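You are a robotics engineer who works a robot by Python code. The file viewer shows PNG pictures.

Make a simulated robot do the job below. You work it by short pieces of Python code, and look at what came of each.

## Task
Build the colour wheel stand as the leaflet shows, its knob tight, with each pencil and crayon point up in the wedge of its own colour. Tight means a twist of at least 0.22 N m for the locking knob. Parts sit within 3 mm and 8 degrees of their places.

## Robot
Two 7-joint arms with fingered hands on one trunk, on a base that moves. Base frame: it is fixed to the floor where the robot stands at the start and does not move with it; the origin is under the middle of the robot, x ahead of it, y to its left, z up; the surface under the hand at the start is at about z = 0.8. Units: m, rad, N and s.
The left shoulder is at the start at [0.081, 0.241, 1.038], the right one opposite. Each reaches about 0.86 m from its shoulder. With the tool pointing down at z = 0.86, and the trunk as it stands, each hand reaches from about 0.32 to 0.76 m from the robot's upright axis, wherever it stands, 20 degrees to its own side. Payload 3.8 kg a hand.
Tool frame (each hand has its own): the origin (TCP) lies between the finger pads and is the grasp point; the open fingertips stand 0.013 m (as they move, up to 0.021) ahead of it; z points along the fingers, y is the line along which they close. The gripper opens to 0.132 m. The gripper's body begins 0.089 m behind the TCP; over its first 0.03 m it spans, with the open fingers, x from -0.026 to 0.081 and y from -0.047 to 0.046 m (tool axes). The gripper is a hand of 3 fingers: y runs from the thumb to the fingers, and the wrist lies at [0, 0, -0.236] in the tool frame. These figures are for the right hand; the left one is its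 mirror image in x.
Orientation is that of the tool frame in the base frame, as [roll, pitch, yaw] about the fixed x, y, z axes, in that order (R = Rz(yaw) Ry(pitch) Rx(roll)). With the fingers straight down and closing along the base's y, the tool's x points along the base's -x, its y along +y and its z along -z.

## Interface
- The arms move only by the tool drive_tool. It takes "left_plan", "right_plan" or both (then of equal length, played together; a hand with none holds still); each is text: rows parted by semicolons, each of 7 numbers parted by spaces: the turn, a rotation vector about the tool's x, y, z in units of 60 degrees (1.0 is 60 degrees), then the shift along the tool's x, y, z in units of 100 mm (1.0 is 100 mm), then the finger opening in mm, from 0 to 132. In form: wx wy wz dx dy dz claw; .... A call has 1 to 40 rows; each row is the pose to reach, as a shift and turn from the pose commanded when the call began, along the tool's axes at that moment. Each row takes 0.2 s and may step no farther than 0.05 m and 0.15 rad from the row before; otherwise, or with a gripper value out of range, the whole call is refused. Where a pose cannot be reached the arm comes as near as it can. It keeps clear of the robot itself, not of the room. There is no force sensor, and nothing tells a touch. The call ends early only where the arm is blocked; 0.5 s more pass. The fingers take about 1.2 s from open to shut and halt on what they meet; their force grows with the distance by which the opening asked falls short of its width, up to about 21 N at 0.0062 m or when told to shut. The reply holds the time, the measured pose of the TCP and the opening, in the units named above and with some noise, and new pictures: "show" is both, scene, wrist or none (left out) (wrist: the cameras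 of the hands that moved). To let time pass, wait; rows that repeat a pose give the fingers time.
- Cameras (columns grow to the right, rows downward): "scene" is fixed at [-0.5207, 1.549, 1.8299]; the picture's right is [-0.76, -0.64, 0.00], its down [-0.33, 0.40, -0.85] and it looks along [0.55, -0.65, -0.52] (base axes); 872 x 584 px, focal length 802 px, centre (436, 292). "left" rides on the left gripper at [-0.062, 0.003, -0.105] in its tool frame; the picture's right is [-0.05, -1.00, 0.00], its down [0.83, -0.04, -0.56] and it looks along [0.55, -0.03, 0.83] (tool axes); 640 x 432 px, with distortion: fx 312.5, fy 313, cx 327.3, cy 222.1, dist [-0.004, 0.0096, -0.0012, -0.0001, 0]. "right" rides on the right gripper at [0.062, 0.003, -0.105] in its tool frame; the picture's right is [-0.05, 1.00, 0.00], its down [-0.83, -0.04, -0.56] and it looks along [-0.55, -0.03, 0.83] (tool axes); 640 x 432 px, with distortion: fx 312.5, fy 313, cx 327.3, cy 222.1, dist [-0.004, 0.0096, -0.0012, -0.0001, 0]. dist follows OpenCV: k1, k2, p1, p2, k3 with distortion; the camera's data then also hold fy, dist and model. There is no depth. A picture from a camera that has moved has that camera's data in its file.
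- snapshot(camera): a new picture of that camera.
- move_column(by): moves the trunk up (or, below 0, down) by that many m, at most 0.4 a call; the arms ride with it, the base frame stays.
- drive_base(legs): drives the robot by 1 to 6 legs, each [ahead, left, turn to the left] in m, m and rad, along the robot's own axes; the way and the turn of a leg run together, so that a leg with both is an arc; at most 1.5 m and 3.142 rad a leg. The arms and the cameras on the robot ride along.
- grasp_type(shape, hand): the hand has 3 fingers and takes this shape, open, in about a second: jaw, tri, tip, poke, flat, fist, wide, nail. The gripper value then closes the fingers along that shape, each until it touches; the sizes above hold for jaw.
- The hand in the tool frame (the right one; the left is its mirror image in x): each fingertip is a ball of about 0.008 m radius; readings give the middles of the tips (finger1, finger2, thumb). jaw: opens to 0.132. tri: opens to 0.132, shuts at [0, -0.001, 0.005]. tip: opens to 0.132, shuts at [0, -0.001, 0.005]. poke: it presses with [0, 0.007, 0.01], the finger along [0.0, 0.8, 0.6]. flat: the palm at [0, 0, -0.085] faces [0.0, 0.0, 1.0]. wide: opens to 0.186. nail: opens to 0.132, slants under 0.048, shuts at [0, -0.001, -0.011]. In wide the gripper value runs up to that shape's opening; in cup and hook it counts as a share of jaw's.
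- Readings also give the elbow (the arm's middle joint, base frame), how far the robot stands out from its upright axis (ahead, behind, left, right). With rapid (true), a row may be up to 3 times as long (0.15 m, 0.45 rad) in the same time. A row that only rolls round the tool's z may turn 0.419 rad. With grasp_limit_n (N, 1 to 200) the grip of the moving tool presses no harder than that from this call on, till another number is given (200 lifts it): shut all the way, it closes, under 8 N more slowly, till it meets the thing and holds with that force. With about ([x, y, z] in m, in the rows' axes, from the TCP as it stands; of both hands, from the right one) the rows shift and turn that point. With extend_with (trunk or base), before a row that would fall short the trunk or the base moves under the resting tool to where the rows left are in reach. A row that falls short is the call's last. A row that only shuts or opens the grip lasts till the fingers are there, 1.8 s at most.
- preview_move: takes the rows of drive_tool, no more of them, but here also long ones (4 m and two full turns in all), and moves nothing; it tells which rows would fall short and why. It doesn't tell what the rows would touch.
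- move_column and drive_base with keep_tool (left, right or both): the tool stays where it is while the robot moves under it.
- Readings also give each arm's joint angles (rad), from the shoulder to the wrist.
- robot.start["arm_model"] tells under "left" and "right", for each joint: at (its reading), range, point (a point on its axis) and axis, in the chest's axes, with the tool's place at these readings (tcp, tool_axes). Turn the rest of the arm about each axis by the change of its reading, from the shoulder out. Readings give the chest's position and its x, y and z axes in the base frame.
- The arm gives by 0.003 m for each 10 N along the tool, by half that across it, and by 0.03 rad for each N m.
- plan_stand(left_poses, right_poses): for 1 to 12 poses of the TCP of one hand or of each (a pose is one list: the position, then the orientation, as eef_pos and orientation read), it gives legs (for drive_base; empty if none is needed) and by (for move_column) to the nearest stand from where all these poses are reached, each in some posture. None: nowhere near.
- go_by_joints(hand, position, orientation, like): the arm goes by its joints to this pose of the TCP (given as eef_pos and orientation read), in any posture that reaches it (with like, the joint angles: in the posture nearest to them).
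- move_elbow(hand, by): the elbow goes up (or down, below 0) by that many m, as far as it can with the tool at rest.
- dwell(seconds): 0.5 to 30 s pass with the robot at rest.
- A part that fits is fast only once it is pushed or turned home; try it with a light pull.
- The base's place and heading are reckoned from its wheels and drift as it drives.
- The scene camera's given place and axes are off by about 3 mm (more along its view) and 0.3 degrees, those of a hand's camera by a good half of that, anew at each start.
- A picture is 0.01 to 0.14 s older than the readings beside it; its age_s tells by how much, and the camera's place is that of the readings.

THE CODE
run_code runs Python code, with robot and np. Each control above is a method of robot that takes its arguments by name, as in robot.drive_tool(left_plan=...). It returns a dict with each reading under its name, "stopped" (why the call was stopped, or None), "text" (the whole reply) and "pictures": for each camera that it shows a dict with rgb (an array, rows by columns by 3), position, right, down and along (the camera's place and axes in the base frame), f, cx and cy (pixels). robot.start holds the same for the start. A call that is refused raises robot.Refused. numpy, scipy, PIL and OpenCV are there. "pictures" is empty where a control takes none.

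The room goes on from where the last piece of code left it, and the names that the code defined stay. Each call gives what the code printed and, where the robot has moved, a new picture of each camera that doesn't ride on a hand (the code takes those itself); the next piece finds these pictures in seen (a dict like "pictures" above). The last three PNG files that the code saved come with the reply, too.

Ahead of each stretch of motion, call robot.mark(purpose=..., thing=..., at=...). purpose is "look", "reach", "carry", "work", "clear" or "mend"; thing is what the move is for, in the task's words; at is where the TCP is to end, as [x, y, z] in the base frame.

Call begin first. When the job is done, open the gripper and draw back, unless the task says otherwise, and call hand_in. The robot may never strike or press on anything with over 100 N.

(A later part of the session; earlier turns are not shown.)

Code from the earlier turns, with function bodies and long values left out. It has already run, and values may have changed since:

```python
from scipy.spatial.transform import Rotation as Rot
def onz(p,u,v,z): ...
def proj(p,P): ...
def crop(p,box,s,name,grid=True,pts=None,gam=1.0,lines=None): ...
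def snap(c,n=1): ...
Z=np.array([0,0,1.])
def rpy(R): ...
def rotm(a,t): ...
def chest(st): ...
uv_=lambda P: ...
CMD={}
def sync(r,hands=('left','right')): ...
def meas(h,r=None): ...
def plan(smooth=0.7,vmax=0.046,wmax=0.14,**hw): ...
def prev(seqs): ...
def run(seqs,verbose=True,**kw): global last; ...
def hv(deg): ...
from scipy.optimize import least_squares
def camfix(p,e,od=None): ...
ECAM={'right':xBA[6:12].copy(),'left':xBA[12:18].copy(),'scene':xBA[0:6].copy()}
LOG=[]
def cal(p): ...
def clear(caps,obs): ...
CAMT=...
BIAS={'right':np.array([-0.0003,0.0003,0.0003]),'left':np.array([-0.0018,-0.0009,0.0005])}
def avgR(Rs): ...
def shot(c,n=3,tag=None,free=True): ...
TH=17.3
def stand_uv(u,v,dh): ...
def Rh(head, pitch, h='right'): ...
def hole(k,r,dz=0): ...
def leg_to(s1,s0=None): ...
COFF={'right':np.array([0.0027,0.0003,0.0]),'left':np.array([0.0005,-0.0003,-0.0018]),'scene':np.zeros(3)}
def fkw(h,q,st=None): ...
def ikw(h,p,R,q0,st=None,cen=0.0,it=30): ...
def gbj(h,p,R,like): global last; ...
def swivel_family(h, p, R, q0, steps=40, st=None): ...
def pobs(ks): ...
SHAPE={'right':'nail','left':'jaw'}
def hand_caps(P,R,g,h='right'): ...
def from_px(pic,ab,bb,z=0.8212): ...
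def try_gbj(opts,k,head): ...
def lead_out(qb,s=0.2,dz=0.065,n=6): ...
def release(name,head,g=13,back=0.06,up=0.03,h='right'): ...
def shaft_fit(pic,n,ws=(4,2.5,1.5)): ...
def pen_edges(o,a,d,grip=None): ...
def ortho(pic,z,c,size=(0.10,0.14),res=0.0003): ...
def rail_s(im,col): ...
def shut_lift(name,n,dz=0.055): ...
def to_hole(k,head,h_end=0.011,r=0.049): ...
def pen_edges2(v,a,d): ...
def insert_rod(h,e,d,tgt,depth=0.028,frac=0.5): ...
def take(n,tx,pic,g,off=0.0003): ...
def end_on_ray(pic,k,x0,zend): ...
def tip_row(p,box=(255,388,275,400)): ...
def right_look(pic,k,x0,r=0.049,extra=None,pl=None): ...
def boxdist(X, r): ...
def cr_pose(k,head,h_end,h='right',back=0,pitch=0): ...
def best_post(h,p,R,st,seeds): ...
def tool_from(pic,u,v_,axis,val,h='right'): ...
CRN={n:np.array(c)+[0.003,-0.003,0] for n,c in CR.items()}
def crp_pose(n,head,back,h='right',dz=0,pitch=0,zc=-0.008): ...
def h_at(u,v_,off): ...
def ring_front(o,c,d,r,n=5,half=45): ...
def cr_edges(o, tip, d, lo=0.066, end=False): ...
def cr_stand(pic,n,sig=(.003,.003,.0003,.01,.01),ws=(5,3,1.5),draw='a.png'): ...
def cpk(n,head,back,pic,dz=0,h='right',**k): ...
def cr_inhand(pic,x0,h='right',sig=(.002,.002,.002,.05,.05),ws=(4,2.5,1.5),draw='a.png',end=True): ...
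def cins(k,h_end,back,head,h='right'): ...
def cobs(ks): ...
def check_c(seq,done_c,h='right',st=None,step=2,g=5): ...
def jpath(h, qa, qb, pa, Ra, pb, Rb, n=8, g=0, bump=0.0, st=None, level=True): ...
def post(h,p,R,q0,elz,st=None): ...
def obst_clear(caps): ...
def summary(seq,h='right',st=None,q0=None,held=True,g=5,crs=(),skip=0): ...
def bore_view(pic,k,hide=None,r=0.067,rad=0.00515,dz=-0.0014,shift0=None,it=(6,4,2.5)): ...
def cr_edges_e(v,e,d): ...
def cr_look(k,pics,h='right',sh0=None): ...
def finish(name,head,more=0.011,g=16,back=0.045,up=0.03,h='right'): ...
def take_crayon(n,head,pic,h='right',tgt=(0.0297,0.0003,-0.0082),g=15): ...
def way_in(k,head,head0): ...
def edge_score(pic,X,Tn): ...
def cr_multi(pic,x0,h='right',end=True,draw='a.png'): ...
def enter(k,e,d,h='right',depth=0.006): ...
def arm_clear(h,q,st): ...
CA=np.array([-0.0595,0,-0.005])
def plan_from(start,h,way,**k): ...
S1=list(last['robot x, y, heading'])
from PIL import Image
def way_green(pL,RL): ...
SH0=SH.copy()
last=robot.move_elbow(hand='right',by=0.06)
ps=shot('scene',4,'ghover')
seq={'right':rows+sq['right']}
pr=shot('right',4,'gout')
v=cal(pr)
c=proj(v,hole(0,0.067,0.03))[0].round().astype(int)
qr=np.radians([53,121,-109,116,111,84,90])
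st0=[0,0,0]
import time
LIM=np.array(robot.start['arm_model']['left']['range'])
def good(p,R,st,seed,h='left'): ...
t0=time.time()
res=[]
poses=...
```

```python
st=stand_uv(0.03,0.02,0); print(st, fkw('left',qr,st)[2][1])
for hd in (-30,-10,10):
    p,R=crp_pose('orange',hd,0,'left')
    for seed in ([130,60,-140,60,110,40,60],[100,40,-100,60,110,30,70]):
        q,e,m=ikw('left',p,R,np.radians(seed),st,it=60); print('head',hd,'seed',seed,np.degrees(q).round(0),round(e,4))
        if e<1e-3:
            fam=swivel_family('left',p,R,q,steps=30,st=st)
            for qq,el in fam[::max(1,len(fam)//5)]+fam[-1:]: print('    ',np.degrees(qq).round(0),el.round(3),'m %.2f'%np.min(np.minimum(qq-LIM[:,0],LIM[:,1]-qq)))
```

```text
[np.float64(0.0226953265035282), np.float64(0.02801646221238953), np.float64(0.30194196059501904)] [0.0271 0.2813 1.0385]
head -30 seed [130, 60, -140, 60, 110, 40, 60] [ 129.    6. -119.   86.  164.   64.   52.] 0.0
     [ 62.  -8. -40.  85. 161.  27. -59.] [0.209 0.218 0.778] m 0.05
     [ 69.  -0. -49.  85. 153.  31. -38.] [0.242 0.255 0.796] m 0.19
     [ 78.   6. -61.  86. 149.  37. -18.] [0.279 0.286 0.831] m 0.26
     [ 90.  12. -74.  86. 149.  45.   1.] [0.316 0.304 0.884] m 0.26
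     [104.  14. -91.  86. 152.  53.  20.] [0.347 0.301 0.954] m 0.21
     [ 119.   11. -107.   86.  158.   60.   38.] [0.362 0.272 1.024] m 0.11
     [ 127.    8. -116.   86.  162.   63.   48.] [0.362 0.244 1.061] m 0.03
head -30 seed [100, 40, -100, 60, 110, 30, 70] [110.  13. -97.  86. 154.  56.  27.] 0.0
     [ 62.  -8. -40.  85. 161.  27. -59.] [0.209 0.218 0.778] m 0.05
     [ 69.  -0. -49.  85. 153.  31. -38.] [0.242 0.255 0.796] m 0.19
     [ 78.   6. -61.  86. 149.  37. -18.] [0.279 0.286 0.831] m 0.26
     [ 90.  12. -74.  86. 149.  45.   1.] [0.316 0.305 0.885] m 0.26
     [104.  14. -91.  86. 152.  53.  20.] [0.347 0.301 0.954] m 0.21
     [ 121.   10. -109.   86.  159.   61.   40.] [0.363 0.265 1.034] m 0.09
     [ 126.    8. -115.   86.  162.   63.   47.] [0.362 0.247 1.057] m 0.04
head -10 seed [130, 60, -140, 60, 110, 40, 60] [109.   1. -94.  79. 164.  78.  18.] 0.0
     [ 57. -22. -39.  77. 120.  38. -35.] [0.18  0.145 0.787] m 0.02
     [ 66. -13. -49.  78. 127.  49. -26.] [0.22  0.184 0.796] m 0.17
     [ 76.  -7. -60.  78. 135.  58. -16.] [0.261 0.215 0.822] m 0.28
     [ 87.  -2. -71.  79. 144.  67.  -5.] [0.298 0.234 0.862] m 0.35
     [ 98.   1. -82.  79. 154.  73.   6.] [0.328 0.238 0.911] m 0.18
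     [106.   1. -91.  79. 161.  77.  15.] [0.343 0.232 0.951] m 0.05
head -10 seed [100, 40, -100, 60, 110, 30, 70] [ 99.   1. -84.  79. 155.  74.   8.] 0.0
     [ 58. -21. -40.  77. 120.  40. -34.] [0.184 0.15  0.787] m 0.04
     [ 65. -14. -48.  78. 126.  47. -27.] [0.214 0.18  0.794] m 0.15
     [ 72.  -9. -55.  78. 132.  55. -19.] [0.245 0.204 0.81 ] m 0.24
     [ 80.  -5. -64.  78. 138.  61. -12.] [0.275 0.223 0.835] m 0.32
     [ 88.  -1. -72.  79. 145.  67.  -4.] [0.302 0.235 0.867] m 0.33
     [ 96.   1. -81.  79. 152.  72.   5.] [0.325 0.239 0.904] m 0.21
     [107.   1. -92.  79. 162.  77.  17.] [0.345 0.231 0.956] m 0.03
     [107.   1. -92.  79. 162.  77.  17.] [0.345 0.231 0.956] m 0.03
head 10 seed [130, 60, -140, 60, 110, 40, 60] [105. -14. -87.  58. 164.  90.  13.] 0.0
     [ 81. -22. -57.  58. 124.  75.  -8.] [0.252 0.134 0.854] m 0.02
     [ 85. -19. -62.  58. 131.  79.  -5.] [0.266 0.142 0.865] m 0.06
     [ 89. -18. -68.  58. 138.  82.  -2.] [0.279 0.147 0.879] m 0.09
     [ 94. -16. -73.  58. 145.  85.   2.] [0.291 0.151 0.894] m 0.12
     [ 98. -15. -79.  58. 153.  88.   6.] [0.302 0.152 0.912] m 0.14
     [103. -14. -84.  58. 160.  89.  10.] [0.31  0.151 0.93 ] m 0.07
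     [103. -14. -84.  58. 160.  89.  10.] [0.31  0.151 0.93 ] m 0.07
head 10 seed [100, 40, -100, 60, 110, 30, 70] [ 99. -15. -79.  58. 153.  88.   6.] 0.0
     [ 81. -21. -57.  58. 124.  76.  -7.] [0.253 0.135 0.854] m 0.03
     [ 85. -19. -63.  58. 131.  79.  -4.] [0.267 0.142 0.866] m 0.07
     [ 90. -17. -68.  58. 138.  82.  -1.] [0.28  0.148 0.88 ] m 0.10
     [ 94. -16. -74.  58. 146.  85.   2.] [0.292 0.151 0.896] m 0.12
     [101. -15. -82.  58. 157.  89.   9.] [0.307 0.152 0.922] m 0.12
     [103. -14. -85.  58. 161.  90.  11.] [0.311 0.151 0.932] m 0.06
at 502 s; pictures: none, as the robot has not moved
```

```python
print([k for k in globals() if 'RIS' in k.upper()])
def good(p,R,st,seed,h='left',elmin=0.96):
    q,e,m=ikw(h,p,R,np.radians(seed),st,it=40)
    if e>1e-3: return None
    fam=swivel_family(h,p,R,q,steps=14,st=st)+[(q,fkw(h,q,st)[2][3])]
    c=[(min(np.min(np.minimum(qq-LIM[:,0],LIM[:,1]-qq)),abs(qq[5])-0.2,(el[2]-elmin)*4),qq,el) for qq,el in fam]
    return max(c,key=lambda x:x[0])
poses={'oP':(crp_pose('orange',-18,0,'left'),[120,10,-110,80,-20,-65,-135]),'rP':(crp_pose('red',-18,0,'left'),[120,10,-110,80,-20,-65,-135]),
       'oH':(cr_pose(2,-18,-0.012,'left'),[40,100,-120,70,-70,-100,-110]),'rH':(cr_pose(3,10,-0.012,'left'),[40,100,-120,70,-70,-100,-110])}
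res={}
for u in (0.0,0.04):
  for v_ in (-0.08,-0.04,0.0,0.04):
    for dh in (-15,-5,5):
        st=stand_uv(u,v_,dh); row={k:good(p,R,st,seed) for k,((p,R),seed) in poses.items()}
        res[(u,v_,dh)]=row; print((u,v_,dh),{k:(None if g is None else round(float(g[0]),2)) for k,g in row.items()})
```

```text
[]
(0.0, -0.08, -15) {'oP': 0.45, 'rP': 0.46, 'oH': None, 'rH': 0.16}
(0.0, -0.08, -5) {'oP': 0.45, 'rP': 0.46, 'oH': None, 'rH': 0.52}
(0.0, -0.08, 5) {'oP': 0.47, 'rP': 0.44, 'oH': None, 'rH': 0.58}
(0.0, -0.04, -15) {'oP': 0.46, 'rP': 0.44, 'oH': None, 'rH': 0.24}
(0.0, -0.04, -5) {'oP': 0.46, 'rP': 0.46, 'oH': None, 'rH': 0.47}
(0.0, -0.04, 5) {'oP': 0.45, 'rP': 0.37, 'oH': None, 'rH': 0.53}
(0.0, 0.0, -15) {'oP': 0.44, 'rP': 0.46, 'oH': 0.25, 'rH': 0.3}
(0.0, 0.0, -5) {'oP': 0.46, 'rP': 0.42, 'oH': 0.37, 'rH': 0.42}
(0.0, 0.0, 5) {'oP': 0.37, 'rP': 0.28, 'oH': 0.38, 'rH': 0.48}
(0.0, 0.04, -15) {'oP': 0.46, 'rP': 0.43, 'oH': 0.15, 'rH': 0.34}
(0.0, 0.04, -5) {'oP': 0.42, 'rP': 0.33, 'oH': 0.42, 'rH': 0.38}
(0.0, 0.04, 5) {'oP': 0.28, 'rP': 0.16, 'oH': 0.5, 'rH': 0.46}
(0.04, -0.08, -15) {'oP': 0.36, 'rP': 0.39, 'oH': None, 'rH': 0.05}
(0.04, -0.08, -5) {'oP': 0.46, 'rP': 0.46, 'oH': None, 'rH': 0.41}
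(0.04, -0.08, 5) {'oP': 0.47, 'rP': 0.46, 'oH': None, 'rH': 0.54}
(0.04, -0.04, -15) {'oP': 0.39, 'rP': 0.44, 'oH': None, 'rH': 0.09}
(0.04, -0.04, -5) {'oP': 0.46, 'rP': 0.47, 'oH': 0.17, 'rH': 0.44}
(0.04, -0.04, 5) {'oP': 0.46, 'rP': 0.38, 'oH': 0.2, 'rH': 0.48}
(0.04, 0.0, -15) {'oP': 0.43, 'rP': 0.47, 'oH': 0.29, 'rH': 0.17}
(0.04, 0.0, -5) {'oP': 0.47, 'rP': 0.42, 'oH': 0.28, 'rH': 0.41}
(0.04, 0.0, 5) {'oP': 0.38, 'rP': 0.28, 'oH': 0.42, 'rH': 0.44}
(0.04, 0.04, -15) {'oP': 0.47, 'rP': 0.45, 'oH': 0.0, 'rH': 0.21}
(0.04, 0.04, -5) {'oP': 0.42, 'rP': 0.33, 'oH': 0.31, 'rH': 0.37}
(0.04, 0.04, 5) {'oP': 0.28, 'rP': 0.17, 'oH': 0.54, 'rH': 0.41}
at 502 s; pictures: none, as the robot has not moved
```

```python
print(chest(S1)[0], last['chest position'])
vs=cal(ps)
for nm,px,z in (('far corner',(397,195),0.80),('front right corner',(586,229),0.80),('board far',(440,209),0.807),('board right',(548,229),0.807)):
    X=onz(vs,*px,z); print(nm,X.round(3),uv_(X).round(3))
print(robot.start['right_eef_pos'],robot.start['right_elbow'],robot.start['stands out'])
ps=shot('scene',3,'room'); crop(ps,(380,60,872,380),2,'a.png')
```

```text
[-0.0588  0.4439  1.0494] [-0.0539, 0.4468, 1.0465]
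far corner [ 1.013 -0.082  0.8  ] [ 0.943 -0.379  0.8  ]
front right corner [ 0.453 -0.254  0.8  ] [ 0.357 -0.377  0.8  ]
board far [ 0.84  -0.079  0.807] [ 0.778 -0.326  0.807]
board right [ 0.527 -0.174  0.807] [ 0.452 -0.323  0.807]
[0.3724, 0.0092, 1.0882] [0.3899, -0.2534, 1.186] [0.459, 0.28, 0.577, 0.319]
at 502 s; pictures: a.png
```

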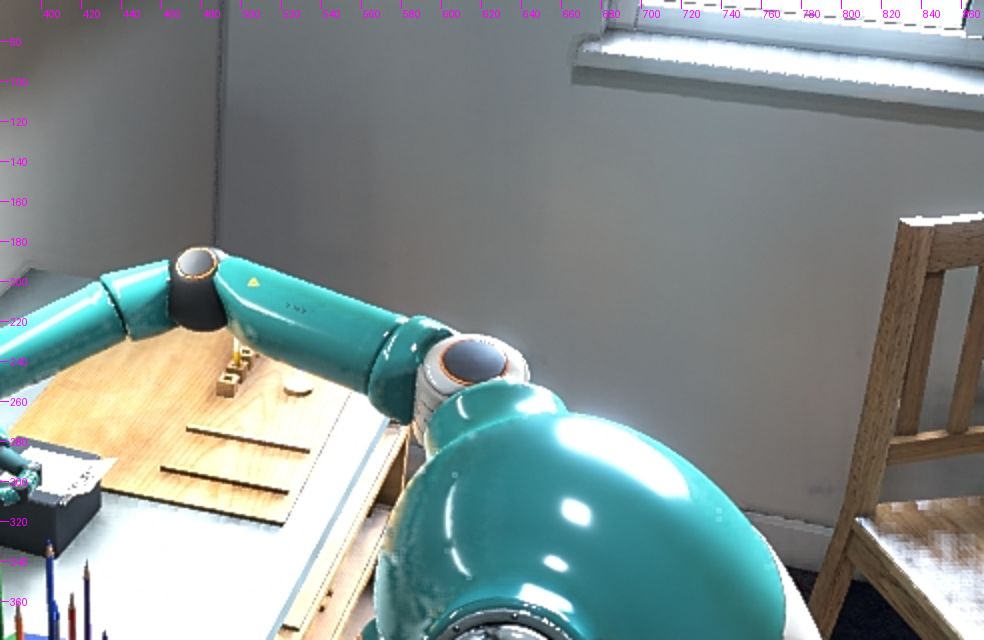

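```python
for nm,px,z in (('skirting',(770,345),0.0),('chair foot',(790,375),0.0)):
    X=onz(vs,*px,z); print(nm,X.round(3),uv_(X).round(3))
S2=stand_uv(0.01,0.02,-3); print(S2,leg_to(S2))
def r2w(st,p): return rotm(Z,st[2])@np.array(p,float)+[st[0],st[1],0]
def w2r(st,p): return rotm(Z,-st[2])@(np.array(p,float)-[st[0],st[1],0])
hS1=np.degrees(S1[2]); hS2=np.degrees(S2[2])
pk=r2w(S1,[0.43,-0.46,1.02]); print('park',pk,'at S2',r2w(S2,[0.43,-0.46,1.02]))
wayR=[(np.array([0.47,0.52,1.01]),Rh(108,5),15),(pk,Rh(hS1+28,15),15)]
sR=plan(right=wayR); out=summary(sR,st=S1,held=False,g=15); print(w2r(S1,out[-1][3]))
# left ready pose, in the robot's frame as it will stand at S2
for hd in (-18,):
    pA,RA=crp_pose('orange',hd,0.10,'left',dz=0.13); print('ready at S2',pA,'robot frame',w2r(S2,pA),'at S1',r2w(S1,w2r(S2,pA)))
for k,g in res[(0.0,0.0,-5)].items(): print(k,np.degrees(g[1]).round(0),g[2].round(3))
```

```text
skirting [ 0.139 -1.26   0.   ] [-0.242 -1.244  0.   ]
chair foot [ 0.01  -1.116  0.   ] [-0.323 -1.069  0.   ]
[np.float64(0.0036001105134722544), np.float64(0.02206896473083381), np.float64(0.24958208303518914)] [-0.05964908580254619, -0.40897371304965546, -0.2824179169648109]
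park [0.5072 0.2433 1.02  ] at S2 [ 0.5339 -0.3175  1.02  ]
rows 14 min|q6| 43 margin 0.00 err 0.0015 min elbow 1.09 end [ 77. 147. -85. 120.  45.  43. 145.] box 0.065 crayons 9.000
[-0.0105 -0.4796  1.2362]
ready at S2 [ 0.5284 -0.0618  0.9965] robot frame [ 0.4878 -0.2109  0.9965] at S1 [0.4307 0.4873 0.9965]
oP [ 129.    9. -120.   88.   -4.  -75. -133.] [0.358 0.191 1.074]
rP [ 132.    1. -123.   78.    2.  -71. -130.] [0.347 0.147 1.074]
oH [  19.  100.  -57.   47. -119.  -93.  -36.] [-0.004  0.574  1.052]
rH [ 32. 123. -90. 104. -84. -86. -73.] [-0.001  0.543  1.177]
at 502 s; pictures: none, as the robot has not moved
```

```python
pk=r2w(S1,[0.50,-0.42,1.0]); print('park',pk,'at S2',r2w(S2,[0.50,-0.42,1.0]))
wayR=[(np.array([0.48,0.52,1.01]),Rh(108,5),15),(pk,Rh(hS1+30,15),15)]
pl0,Rl0,_=CMD['left']; print(w2r(S1,pl0),Rl0.round(2))
Rup=Rot.from_rotvec(np.cross(Z,hv(-39))*np.radians(-35)).as_matrix()@Rl0
print(Rup.round(2))
pl1=r2w(S1,[0.47,0.33,1.13])
wayL=[(pl0+Z*0.12,Rl0,80),(pl1,Rup,15)]
sq=plan(right=wayR,left=wayL)
oR=summary(sq,'right',st=S1,held=False,g=15); oL=summary(sq,'left',st=S1,held=False,g=15)
SHAPE['left']='jaw'; print([round(clear(hand_caps(s[0],s[1],s[2],'left'),pobs(range(6)))[0],3) for s in sq['left']]); SHAPE['left']='nail'
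def simj(h,q0,q1,st,n=12,g=15):
    for s in np.linspace(0,1,n+1):
        q=q0+(q1-q0)*s; t,R,P=fkw(h,q,st); caps=hand_caps(t,R,g,h)+[(P[3],t-R[:,2]*0.236,0.045)]
        print(t.round(3),'el',P[3].round(2),'zmin %.3f'%min(min(a[2],b[2])-r for a,b,r in caps),'pencils %.3f'%clear(caps,pobs(range(6)))[0],'box %.3f'%obst_clear(caps),'cr %.3f'%clear(caps,[(CRN[n]-Z*0.09,CRN[n],0.005) for n in ('red','orange','yellow')])[0])
pA,RA=crp_pose('orange',-18,0.09,'left',dz=0.10); qA=post('left',pA,RA,[129,9,-120,88,-4,-75,-133],1.12,st=S2); print(np.degrees(qA).round(0))
simj('left',oL[-1][0],qA,S2)
```

```text
park [0.5472 0.3133 1.    ] at S2 [ 0.5918 -0.2614  1.    ]
[0.3787 0.3954 0.9447] [[ 0.67 -0.63  0.39]
 [-0.55 -0.77 -0.31]
 [ 0.5  -0.   -0.87]]
[[ 0.33 -0.63  0.7 ]
 [-0.27 -0.78 -0.57]
 [ 0.91 -0.   -0.42]]
rows 13 min|q6| 32 margin 0.17 err 0.0000 min elbow 1.09 end [ 69. 135. -72. 119.  54.  33. 139.] box 0.065 crayons 9.000
rows 13 min|q6| 62 margin 0.15 err 0.0000 min elbow 1.16 end [ 96. 119. -55.  95. -11.  71.  23.] box 0.624 crayons 9.000
[np.float64(0.303), np.float64(0.303), np.float64(0.302), np.float64(0.301), np.float64(0.301), np.float64(0.296), np.float64(0.287), np.float64(0.277), np.float64(0.269), np.float64(0.263), np.float64(0.259), np.float64(0.256), np.float64(0.255)]
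[ 132.   18. -103.  112.   -0.  -88. -150.]
[0.378 0.458 1.13 ] el [-0.03  0.57  1.16] zmin 1.099 pencils 0.124 box 0.228 cr 0.526
[0.444 0.429 1.121] el [0.01 0.58 1.14] zmin 1.074 pencils 0.130 box 0.197 cr 0.473
[0.503 0.392 1.113] el [0.06 0.59 1.13] zmin 1.056 pencils 0.126 box 0.166 cr 0.416
[0.554 0.347 1.104] el [0.1  0.58 1.12] zmin 1.045 pencils 0.118 box 0.143 cr 0.360
[0.596 0.296 1.092] el [0.15 0.57 1.11] zmin 1.037 pencils 0.117 box 0.140 cr 0.303
[0.626 0.241 1.079] el [0.19 0.55 1.1 ] zmin 1.018 pencils 0.116 box 0.143 cr 0.248
[0.645 0.184 1.063] el [0.23 0.52 1.1 ] zmin 1.001 pencils 0.120 box 0.131 cr 0.195
[0.651 0.128 1.045] el [0.27 0.49 1.1 ] zmin 0.985 pencils 0.143 box 0.137 cr 0.144
[0.646 0.074 1.027] el [0.3  0.45 1.1 ] zmin 0.966 pencils 0.176 box 0.143 cr 0.100
[0.631 0.027 1.008] el [0.32 0.41 1.1 ] zmin 0.951 pencils 0.215 box 0.161 cr 0.064
[ 0.606 -0.013  0.991] el [0.34 0.36 1.11] zmin 0.941 pencils 0.261 box 0.173 cr 0.040
[ 0.575 -0.043  0.977] el [0.35 0.31 1.11] zmin 0.938 pencils 0.308 box 0.194 cr 0.044
[ 0.538 -0.065  0.967] el [0.35 0.27 1.11] zmin 0.922 pencils 0.356 box 0.210 cr 0.071
at 502 s; pictures: none, as the robot has not moved
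```

```python
pk=r2w(S1,[0.44,-0.52,1.0]); print('park',pk,'at S2',r2w(S2,[0.44,-0.52,1.0]))
wayR=[(np.array([0.48,0.52,1.01]),Rh(108,5),15),(pk,Rh(hS1+28,15),15)]
ql=np.array(last['left_joint angles']); t,Rm,P=fkw('left',ql+(qA-ql)*0.15,S1); print(t,w2r(S1,t),Rm.round(2))
pl1=r2w(S1,[0.45,0.33,1.10])
wayL=[(pl0+Z*0.08+(pl1-pl0)*[.3,.3,0],Rot.from_rotvec(Rot.from_matrix(Rm@Rl0.T).as_rotvec()*0.4).as_matrix()@Rl0,132),(pl1,Rm,132)]
sq=plan(right=wayR,left=wayL)
oR=summary(sq,'right',st=S1,held=False,g=15); oL=summary(sq,'left',st=S1,held=False,g=15)
simj('left',oL[-1][0],qA,S2,n=8)
prev(sq)
```

```text
park [0.5463 0.1967 1.    ] at S2 [ 0.5584 -0.3731  1.    ]
[0.1511 0.9541 0.9274] [0.4836 0.3332 0.9274] [[ 0.24 -0.67  0.71]
 [-0.72 -0.61 -0.32]
 [ 0.65 -0.43 -0.63]]
rows 15 min|q6| 49 margin 0.11 err 0.0000 min elbow 1.09 end [ 57. 141. -81. 107.  54.  58. 139.] box 0.065 crayons 9.000
rows 15 min|q6| 62 margin 0.15 err 0.0000 min elbow 1.17 end [106. 126. -58. 110. -31.  64.  14.] box 0.608 crayons 9.000
[0.358 0.453 1.1  ] el [-0.07  0.56  1.17] zmin 1.079 pencils 0.137 box 0.206 cr 0.512
[0.448 0.388 1.112] el [0.   0.58 1.15] zmin 1.076 pencils 0.174 box 0.177 cr 0.430
[0.52  0.316 1.122] el [0.08 0.58 1.14] zmin 1.069 pencils 0.156 box 0.166 cr 0.351
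[0.574 0.241 1.122] el [0.15 0.56 1.13] zmin 1.060 pencils 0.142 box 0.186 cr 0.278
[0.608 0.163 1.109] el [0.22 0.53 1.12] zmin 1.043 pencils 0.135 box 0.163 cr 0.211
[0.622 0.088 1.081] el [0.28 0.48 1.12] zmin 1.014 pencils 0.166 box 0.163 cr 0.145
[0.613 0.021 1.043] el [0.32 0.41 1.12] zmin 0.983 pencils 0.218 box 0.177 cr 0.089
[ 0.584 -0.031  1.002] el [0.34 0.34 1.12] zmin 0.956 pencils 0.285 box 0.190 cr 0.056
[ 0.538 -0.065  0.967] el [0.35 0.27 1.11] zmin 0.922 pencils 0.356 box 0.210 cr 0.071
rows 15 | every row is in reach
left fingertips at the last pose, as now bent (base frame): [[0.075, 0.895, 1.057], [0.081, 0.878, 1.073], [0.177, 0.978, 1.13]]
right fingertips at the last pose, as now bent (base frame): [[0.555, 0.182, 1.015], [0.552, 0.177, 0.991], [0.527, 0.194, 1.003]]
at 502 s; pictures: scene
```

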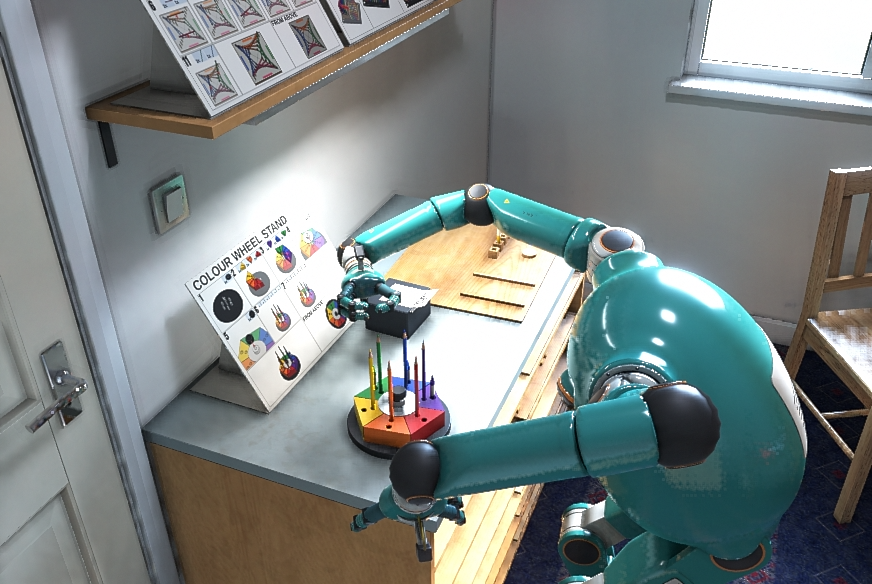

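```python
robot.mark(purpose='reach',thing='orange crayon',at=[float(x) for x in crp_pose('orange',-18,0,'left')[0]])
last=robot.grasp_type(shape='nail',hand='left'); CMD['left'][2]=132.
wayL=[(wayL[0][0],wayL[0][1],80),(pl1,Rm,15)]
sq=plan(right=wayR,left=wayL)
run(sq,grasp_limit_n=5); print(last['left_elbow'],last['right_elbow'],last['stands out'],last['left_fingertips'])
```

```text
right t=506.1 pos [0.5471 0.1948 0.9985] err mm [ 0.8 -1.9 -1.5] rot deg [0.07 0.   0.05] grip 0.0141 q [ 91. 141. -97. 107.  30.  47. 155.]
left t=506.1 pos [0.1247 0.9347 1.0993] err mm [ 1.   0.4 -0.7] rot deg [-0.22 -0.15 -0.25] grip 0.0168 q [ 81. 133. -43. 109. -17.  60.   2.]
[-0.3112, 0.8886, 1.2098] [0.158, -0.0205, 1.1885] [0.495, 0.28, 0.583, 0.686] [[-0.0124, 0.0149, -0.011], [0.012, 0.0156, -0.0111], [0.0, -0.0179, -0.0119]]
at 506 s; pictures: scene
```

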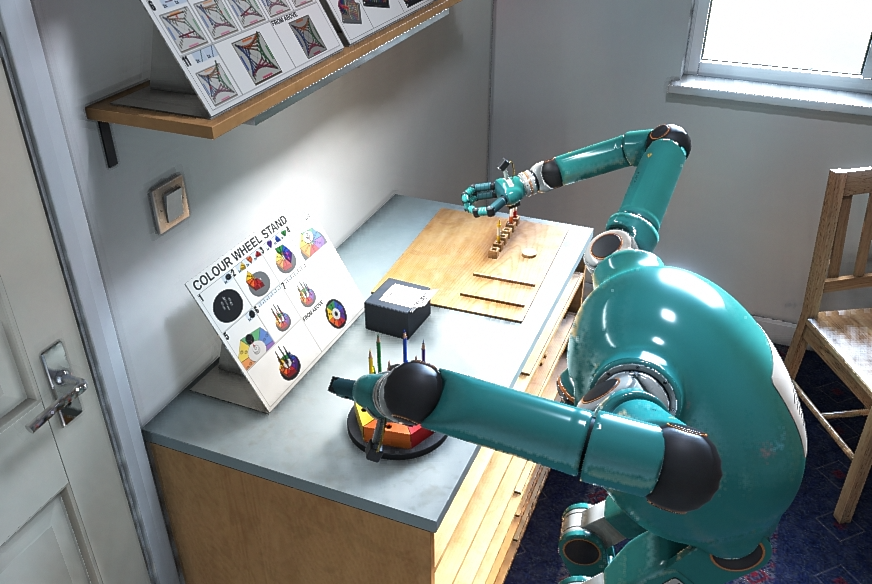

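```python
last=robot.drive_base(legs=[leg_to(S2)]); print(last['stopped'],last['robot x, y, heading'],S2); sync(last)
S2=list(last['robot x, y, heading']); print(last['chest position'],chest(S2)[0])
pr=shot('right',4,'s2'); pl=shot('left',4,'s2')
Image.fromarray(pr['rgb']).save('a.png'); Image.fromarray(pl['rgb']).save('b.png')
```

```text
None [0.0109, 0.0285, 0.256] [np.float64(0.0036001105134722544), np.float64(0.02206896473083381), np.float64(0.24958208303518914)]
[0.0548, 0.0388, 1.0481] [0.0535 0.0396 1.0494]
at 510 s; pictures: scene, a.png, b.png
```

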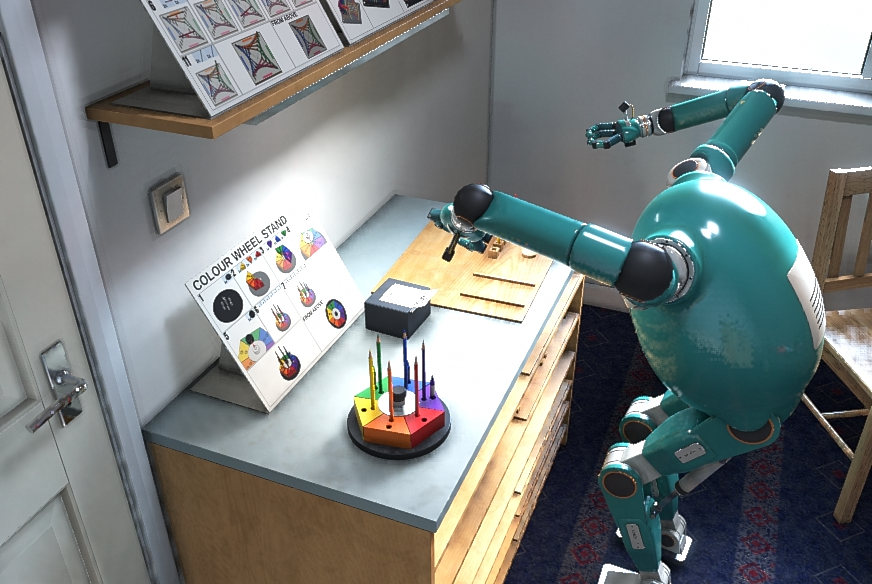

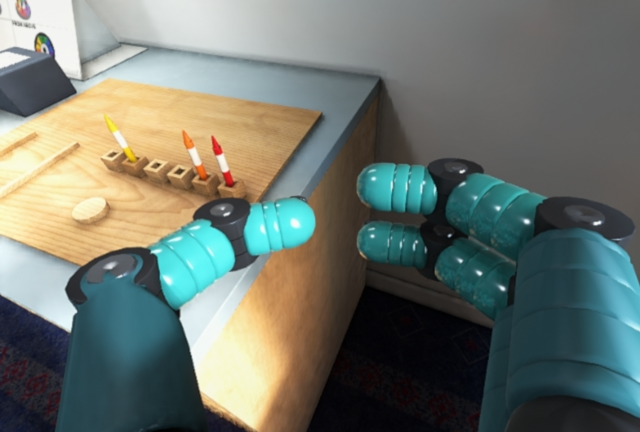

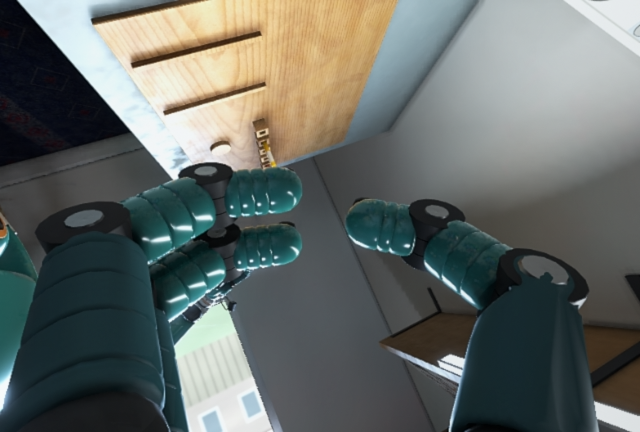

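```python
print(ECAM)
def toolcam(pic,h):
    v=dict(cal(pic)); P,R=meas(h,pic['st'])
    w=dict(v); w.pop('st',None); w['position']=R.T@(v['position']-P)
    for k in ('right','down','along'): w[k]=R.T@v[k]
    return w
wr,wl=toolcam(pr,'right'),toolcam(pl,'left')
for w in (wr,wl): print((w['position']*1e3).round(2),w['right'].round(4),w['down'].round(4),w['along'].round(4))
print(np.array(pr['st']['right_fingertips']),np.array(pl['st']['left_fingertips']))
crop(pr,(180,150,500,290),4,'a.png',pts=proj(wr,np.array(pr['st']['right_fingertips'])))
crop(pl,(160,150,480,290),4,'b.png',pts=proj(wl,np.array(pl['st']['left_fingertips'])))
v=cal(pr); crop(pr,(90,100,260,210),6,'c.png',pts=proj(v,np.array([CRN[n] for n in ('red','orange','yellow')])))
```

```text
{'right': array([-0.0021,  0.0015,  0.0007,  0.    , -0.001 , -0.001 ]), 'left': array([0., 0., 0., 0., 0., 0.]), 'scene': array([-0.001 ,  0.0046,  0.0009, -0.0042, -0.0004,  0.0019])}
[  59.98    0.82 -105.15] [-0.0517  0.9987  0.0014] [-0.8306 -0.0423 -0.5552] [-0.5544 -0.0299  0.8317]
[ -62.78    3.26 -104.97] [-0.0532 -0.9986 -0.001 ] [ 0.8312 -0.0437 -0.5542] [ 0.5534 -0.0303  0.8324]
[[ 0.0119  0.0139 -0.0112]
 [-0.0123  0.0153 -0.0095]
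 [ 0.0004 -0.016  -0.0124]] [[-0.0121  0.0159 -0.0112]
 [ 0.0127  0.0165 -0.0103]
 [ 0.0002 -0.0167 -0.0121]]
at 510 s; pictures: a.png, b.png, c.png
```

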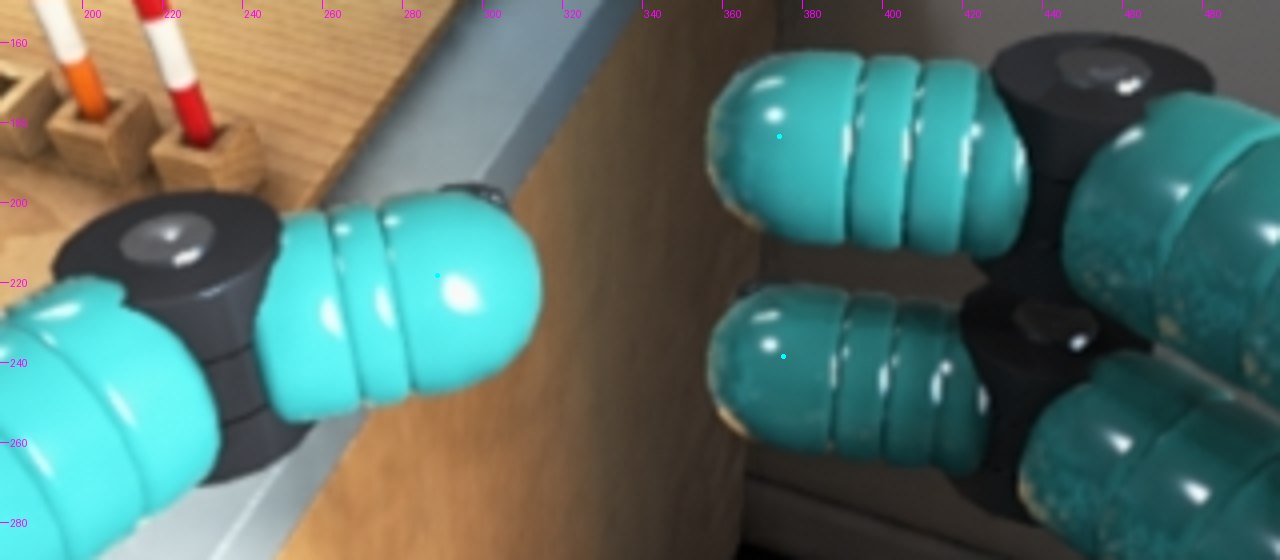

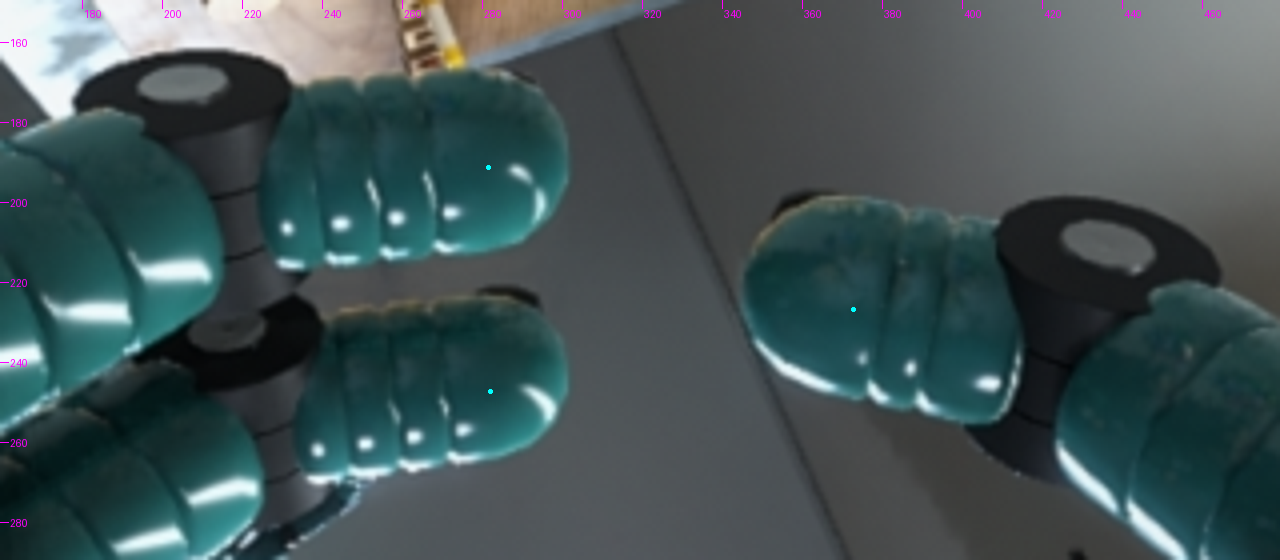

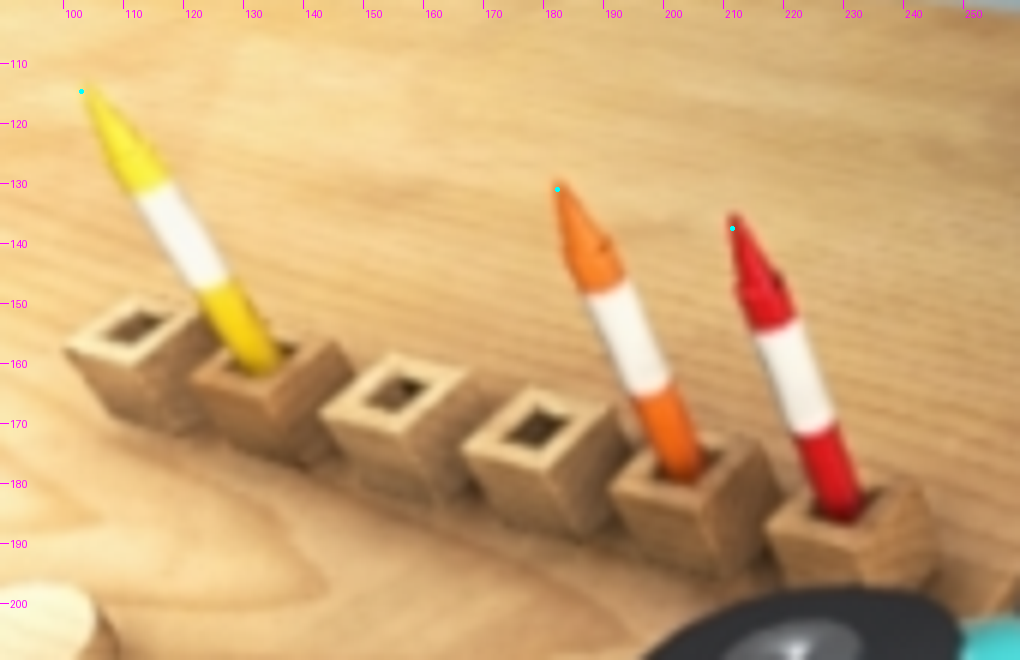

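```python
print(CAMT, BIAS)
fr=np.array([(221,209.3),(455.5,166.3),(443,230.3),(314.8,220),(356.2,186),(356.3,241)]); xs=[0.0095,0.0215,-0.003,0,0.012,-0.012]
fl=np.array([(436.5,210.5),(205.2,170.2),(216,232.2),(345,222),(301.5,190),(301.5,243)])
def onx(w,u,v_,x):
    w2=dict(w); S=np.array([[0,1,0],[0,0,1],[1,0,0.]])
    for k in ('position','right','down','along'): w2[k]=S@w[k]
    return S.T@onz(w2,u,v_,x)
X=np.array([onx(wr,*f,x) for f,x in zip(fr,xs)]); print((X*1e3).round(1))
Xl=X*[-1,1,1]; sg=np.sign(Xl[:,1])
w0=dict(wl); w0['position']=np.array([-0.062,0.003,-0.105])
def rs(x):
    w=camfix(w0,np.r_[x[:6]]); Y=Xl+np.outer(sg,[0,1,0])*x[6]
    return np.r_[((proj(w,Y)-fl)/np.array([[.7,.7]]*3+[[.5,1.5]]*3)).ravel(),x[:3]/0.002,x[3:6]/0.003,(x[6]-0.0005)/0.0006]
so=least_squares(rs,np.zeros(7),x_scale=1e-3); print((so.x*1e3).round(2),so.fun.round(1), camfix(w0,so.x[:6])['position'])
```

```text
{'right': (array([ 0.0615,  0.003 , -0.1049]), array([[-0.052 ,  0.9986,  0.    ],
       [-0.8306, -0.0432, -0.5552],
       [-0.5545, -0.0289,  0.8317]])), 'left': (array([-0.0615,  0.003 , -0.1049]), array([[-0.052 , -0.9986, -0.    ],
       [ 0.8306, -0.0432, -0.5552],
       [ 0.5545, -0.0289,  0.8317]]))} {'right': array([-0.0003,  0.0003,  0.0003]), 'left': array([-0.0018, -0.0009,  0.0005])}
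[[  9.5 -36.1 -19.5]
 [ 21.5  35.7 -21.4]
 [ -3.   36.7 -18.7]
 [ -0.   -6.8 -13.5]
 [ 12.    7.8 -12.4]
 [-12.    7.9 -10.9]]
[ 0.64  1.33 -1.18 -0.17  0.01  3.1   0.49] [ 0.6  1.3 -0.1 -0.4  0.8 -0.1 -0.5 -0.1  0.2 -0.9 -0.7 -0.4  0.3  0.7 -0.6 -0.1  0.   1.  -0. ] [-0.0616  0.0023 -0.1067]
at 510 s; pictures: none, as the robot has not moved
```

```python
t_,M_=CAMT['left']; ECAM['left']=np.r_[M_@(np.array([-0.0616,0.0023,-0.1067])-t_),so.x[3:6]]; print(ECAM['left']); COFF['left']=np.zeros(3); BIAS['left']=np.zeros(3)
def shot(c,n=3,tag=None,free=True):
    p=snap(c,n); p['cam']=c; st={k:v for k,v in last.items() if k not in('pictures','text')}; p['tag']=tag
    if c in ('right','left'):
        t,M=CAMT[c]; Rp=np.stack([p['right'],p['down'],p['along']],1)@M; Rp=avgR([Rp]); Pp=p['position']-Rp@t; Pm,Rm=meas(c)
        Ps,Rs=[Pp,Pm],[Rp,Rm]
        if free and np.linalg.norm((Pp+Pm)/2-CMD[c][0])<0.004: Ps+=[CMD[c][0]+BIAS[c]]*(2 if c=='right' else 1); Rs+=[CMD[c][1]]
        P,R=np.mean(Ps,0),avgR(Rs); p['raw']=(Pp,Rp,Pm,Rm,CMD[c][0].copy(),CMD[c][1].copy())
        p.update(position=P+R@t,right=R@M[0],down=R@M[1],along=R@M[2]); st[c+'_eef_pos']=P; st[c+'_orientation']=rpy(R); last[c+'_eef_pos']=P; last[c+'_orientation']=rpy(R)
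    p['st']=st; LOG.append(p); return p
for n in ('red','orange','yellow'): cr_stand(pr,n,sig=(.002,.002,.0003,.01,.01),draw=None)
HO=-18
pA,RA=crp_pose('orange',HO,0.085,'left',dz=0.085); qA=post('left',pA,RA,[129,9,-120,88,-4,-75,-133],1.11,st=S2); print(np.degrees(qA).round(0))
simj('left',np.array(last['left_joint angles']),qA,S2,n=10)
```

```text
[ 0.0007  0.0009 -0.0015 -0.0002  0.      0.0031]
red shift [ 2.37  3.37 -0.03] lean [-0.1  -0.01] 65 0.48
orange shift [1.57 2.98 0.03] lean [-0.11  0.08] 65 0.53
yellow shift [1.9  2.29 0.02] lean [-0.74  0.04] 65 0.58
[ 134.   15. -106.  111.    0.  -88. -146.]
[0.359 0.459 1.102] el [-0.07  0.53  1.21] zmin 1.081 pencils 0.135 box 0.208 cr 0.516
[0.431 0.442 1.097] el [-0.03  0.57  1.17] zmin 1.065 pencils 0.122 box 0.167 cr 0.471
[0.497 0.412 1.092] el [0.02 0.59 1.14] zmin 1.044 pencils 0.130 box 0.141 cr 0.418
[0.557 0.367 1.083] el [0.08 0.59 1.11] zmin 1.025 pencils 0.112 box 0.122 cr 0.359
[0.604 0.309 1.069] el [0.15 0.58 1.09] zmin 1.007 pencils 0.104 box 0.119 cr 0.296
[0.636 0.239 1.051] el [0.21 0.55 1.08] zmin 0.988 pencils 0.096 box 0.112 cr 0.230
[0.65  0.164 1.03 ] el [0.26 0.51 1.08] zmin 0.967 pencils 0.116 box 0.116 cr 0.164
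[0.645 0.09  1.007] el [0.31 0.46 1.08] zmin 0.946 pencils 0.164 box 0.130 cr 0.100
[0.622 0.024 0.984] el [0.34 0.4  1.09] zmin 0.931 pencils 0.226 box 0.152 cr 0.047
[ 0.588 -0.027  0.965] el [0.36 0.33 1.11] zmin 0.924 pencils 0.295 box 0.181 cr 0.027
[ 0.544 -0.063  0.952] el [0.36 0.26 1.12] zmin 0.907 pencils 0.366 box 0.213 cr 0.060
at 510 s; pictures: none, as the robot has not moved
```

```python
pA,RA=crp_pose('orange',HO,0.085,'left',dz=0.118); qA=post('left',pA,RA,[134,15,-106,111,0,-88,-146],1.13,st=S2); print(np.degrees(qA).round(0))
robot.mark(purpose='reach',thing='orange crayon',at=[float(x) for x in crp_pose('orange',HO,0,'left')[0]])
try: gbj('left',pA,RA,qA); print(last['left_elbow'])
except robot.Refused as ex: print('refused',ex)
pl=shot('left',3,'oway'); Image.fromarray(pl['rgb']).save('a.png')
```

```text
[ 135.   18. -102.  112.    3.  -87. -150.]
left t=514.8 pos [ 0.5439 -0.0638  0.9845] err mm [-0.3 -0.4  0. ] rot deg [ 0.04 -0.09 -0.16] grip 0.0151 q [ 136.   18. -102.  113.    3.  -87. -149.]
[0.3584, 0.2653, 1.1323]
at 515 s; pictures: scene, a.png
```

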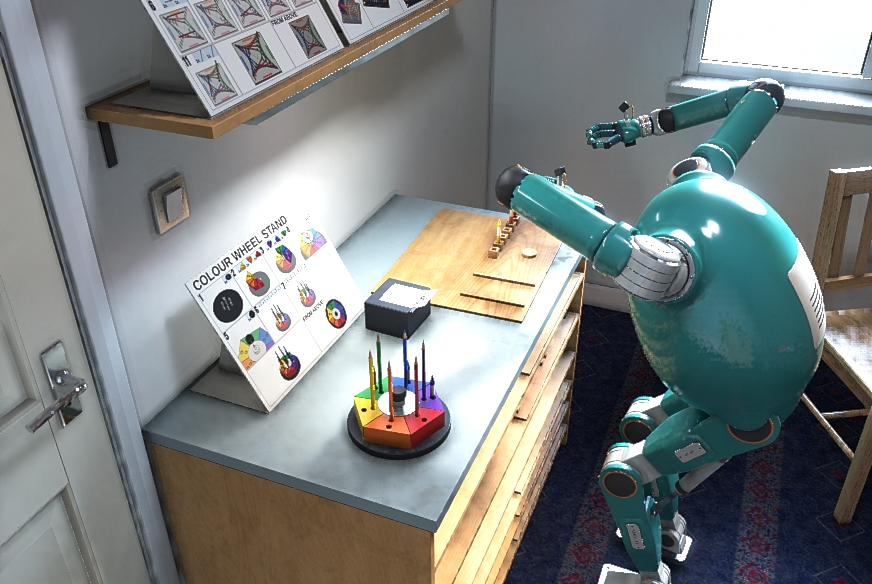

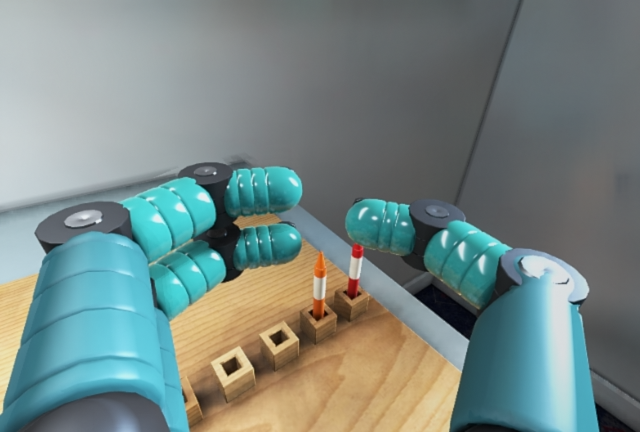

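```python
old=CRN['orange'].copy(); cr_stand(pl,'orange',sig=(.004,.004,.002,.01,.01),draw='a.png'); print(CRN['orange'],old)
pr=shot('right',3,'oway'); ps=shot('scene',3,'oway'); crop(pr,(0,0,320,260),3,'b.png'); crop(ps,(480,160,600,280),7,'c.png')
```

```text
orange shift [-0.84 -0.57 -0.97] lean [-0.11  0.04] 65 0.63
[ 0.6167 -0.0875  0.8971] [ 0.6175 -0.0869  0.898 ]
at 515 s; pictures: a.png, b.png, c.png
```

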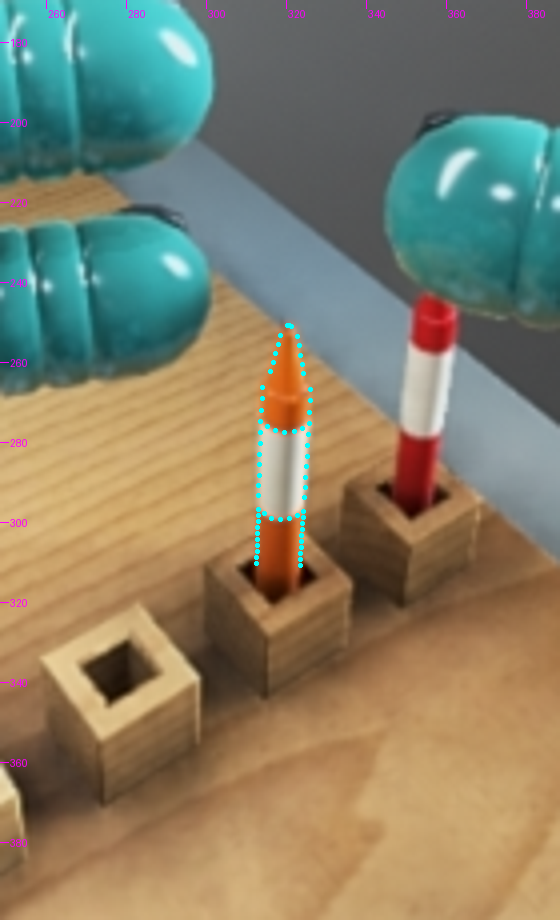

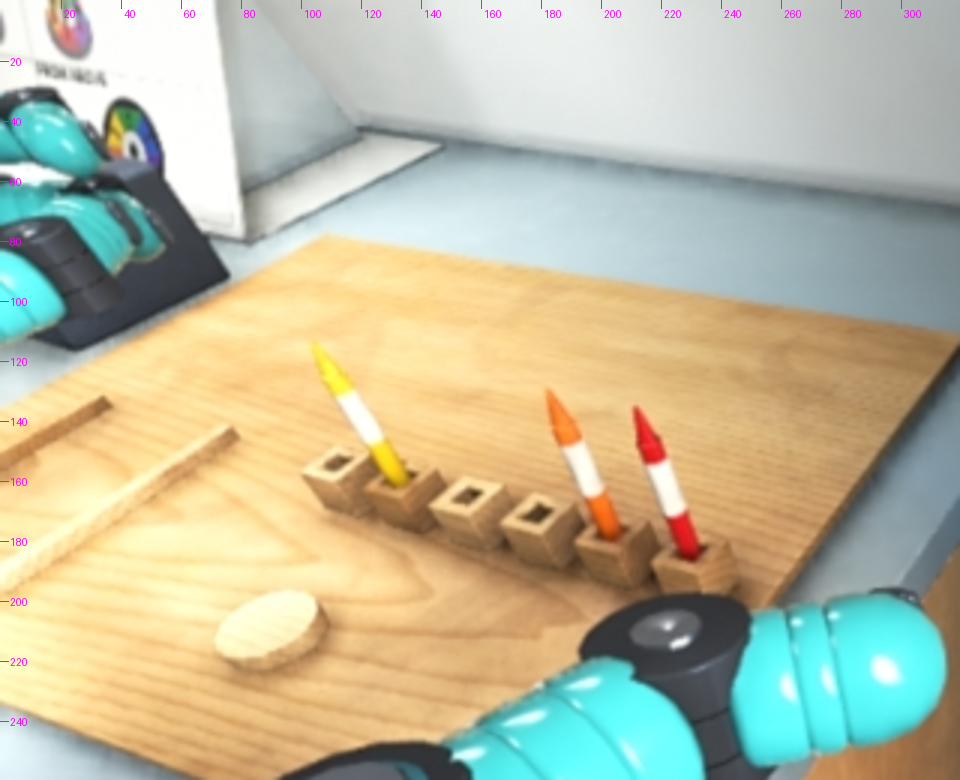

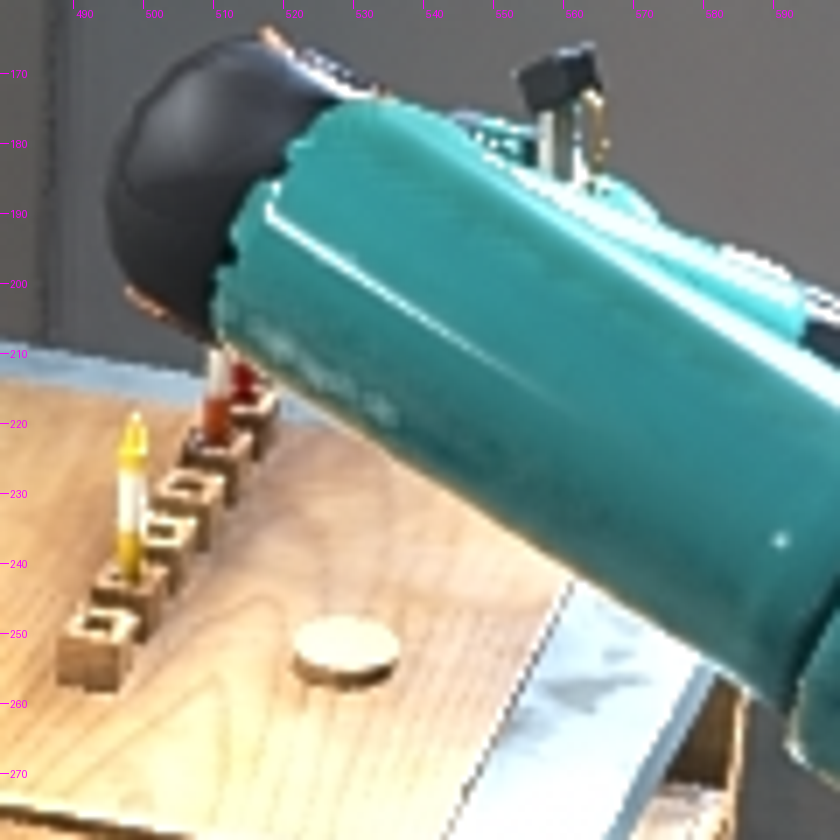

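```python
def crp(n,head,back,dz=0,h='left'): return crp_pose(n,head,back,h,dz,zc=-0.007)
seq=plan(left=[(*crp('orange',HO,0.055,0.025),15,0.035),(*crp('orange',HO,0.03),15,0.02)])
out=summary(seq,'left',st=S2,held=False,g=15,crs=('yellow','red','orange'))
print([round(clear(hand_caps(s[0],s[1],15,'left'),[(CRN['yellow']-Z*0.09,CRN['yellow'],0.005)])[0],3) for s in seq['left']])
r=prev(seq)
```

```text
rows 7 min|q6| 80 margin 0.46 err 0.0000 min elbow 1.05 end [ 126.    7. -113.   91.   -6.  -80. -140.] box 0.343 crayons 0.025
[np.float64(0.076), np.float64(0.058), np.float64(0.039), np.float64(0.032), np.float64(0.028), np.float64(0.027), np.float64(0.027)]
rows 7 | every row is in reach
left fingertips at the last pose, as now bent (base frame): [[0.589, -0.062, 0.878], [0.589, -0.062, 0.854], [0.578, -0.093, 0.866]]
at 515 s; pictures: scene
```

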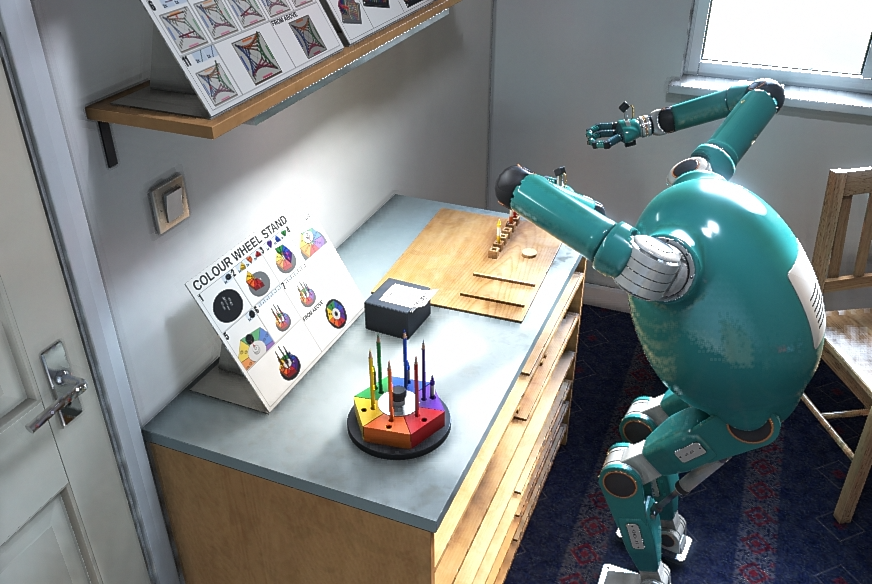

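```python
run(seq,grasp_limit_n=5); print(last['left_elbow'])
c1=shot('left',4,'co'); cr_stand(c1,'orange',sig=(.003,.003,.002,.01,.01),draw='a.png')
P,R=meas('left',c1['st']); print('in hand',(R.T@(CRN['orange']-P)*1e3).round(1),CRN['orange'])
Image.fromarray(c1['rgb']).save('b.png')
pr=shot('right',3,'co'); crop(pr,(0,40,320,280),3,'c.png')
```

```text
left t=516.6 pos [ 0.5933 -0.0809  0.8661] err mm [-1.4 -0.2 -0.4] rot deg [ 0.01  0.01 -0.11] grip 0.0151 q [ 123.    8. -111.   92.   -9.  -80. -143.]
[0.3608, 0.2312, 1.0426]
orange shift [ 0.21 -0.65  0.77] lean [-0.21  0.19] 64 0.44
in hand [-32.1   0.1  24.5] [ 0.6169 -0.0882  0.8978]
at 517 s; pictures: scene, a.png, b.png, c.png
```

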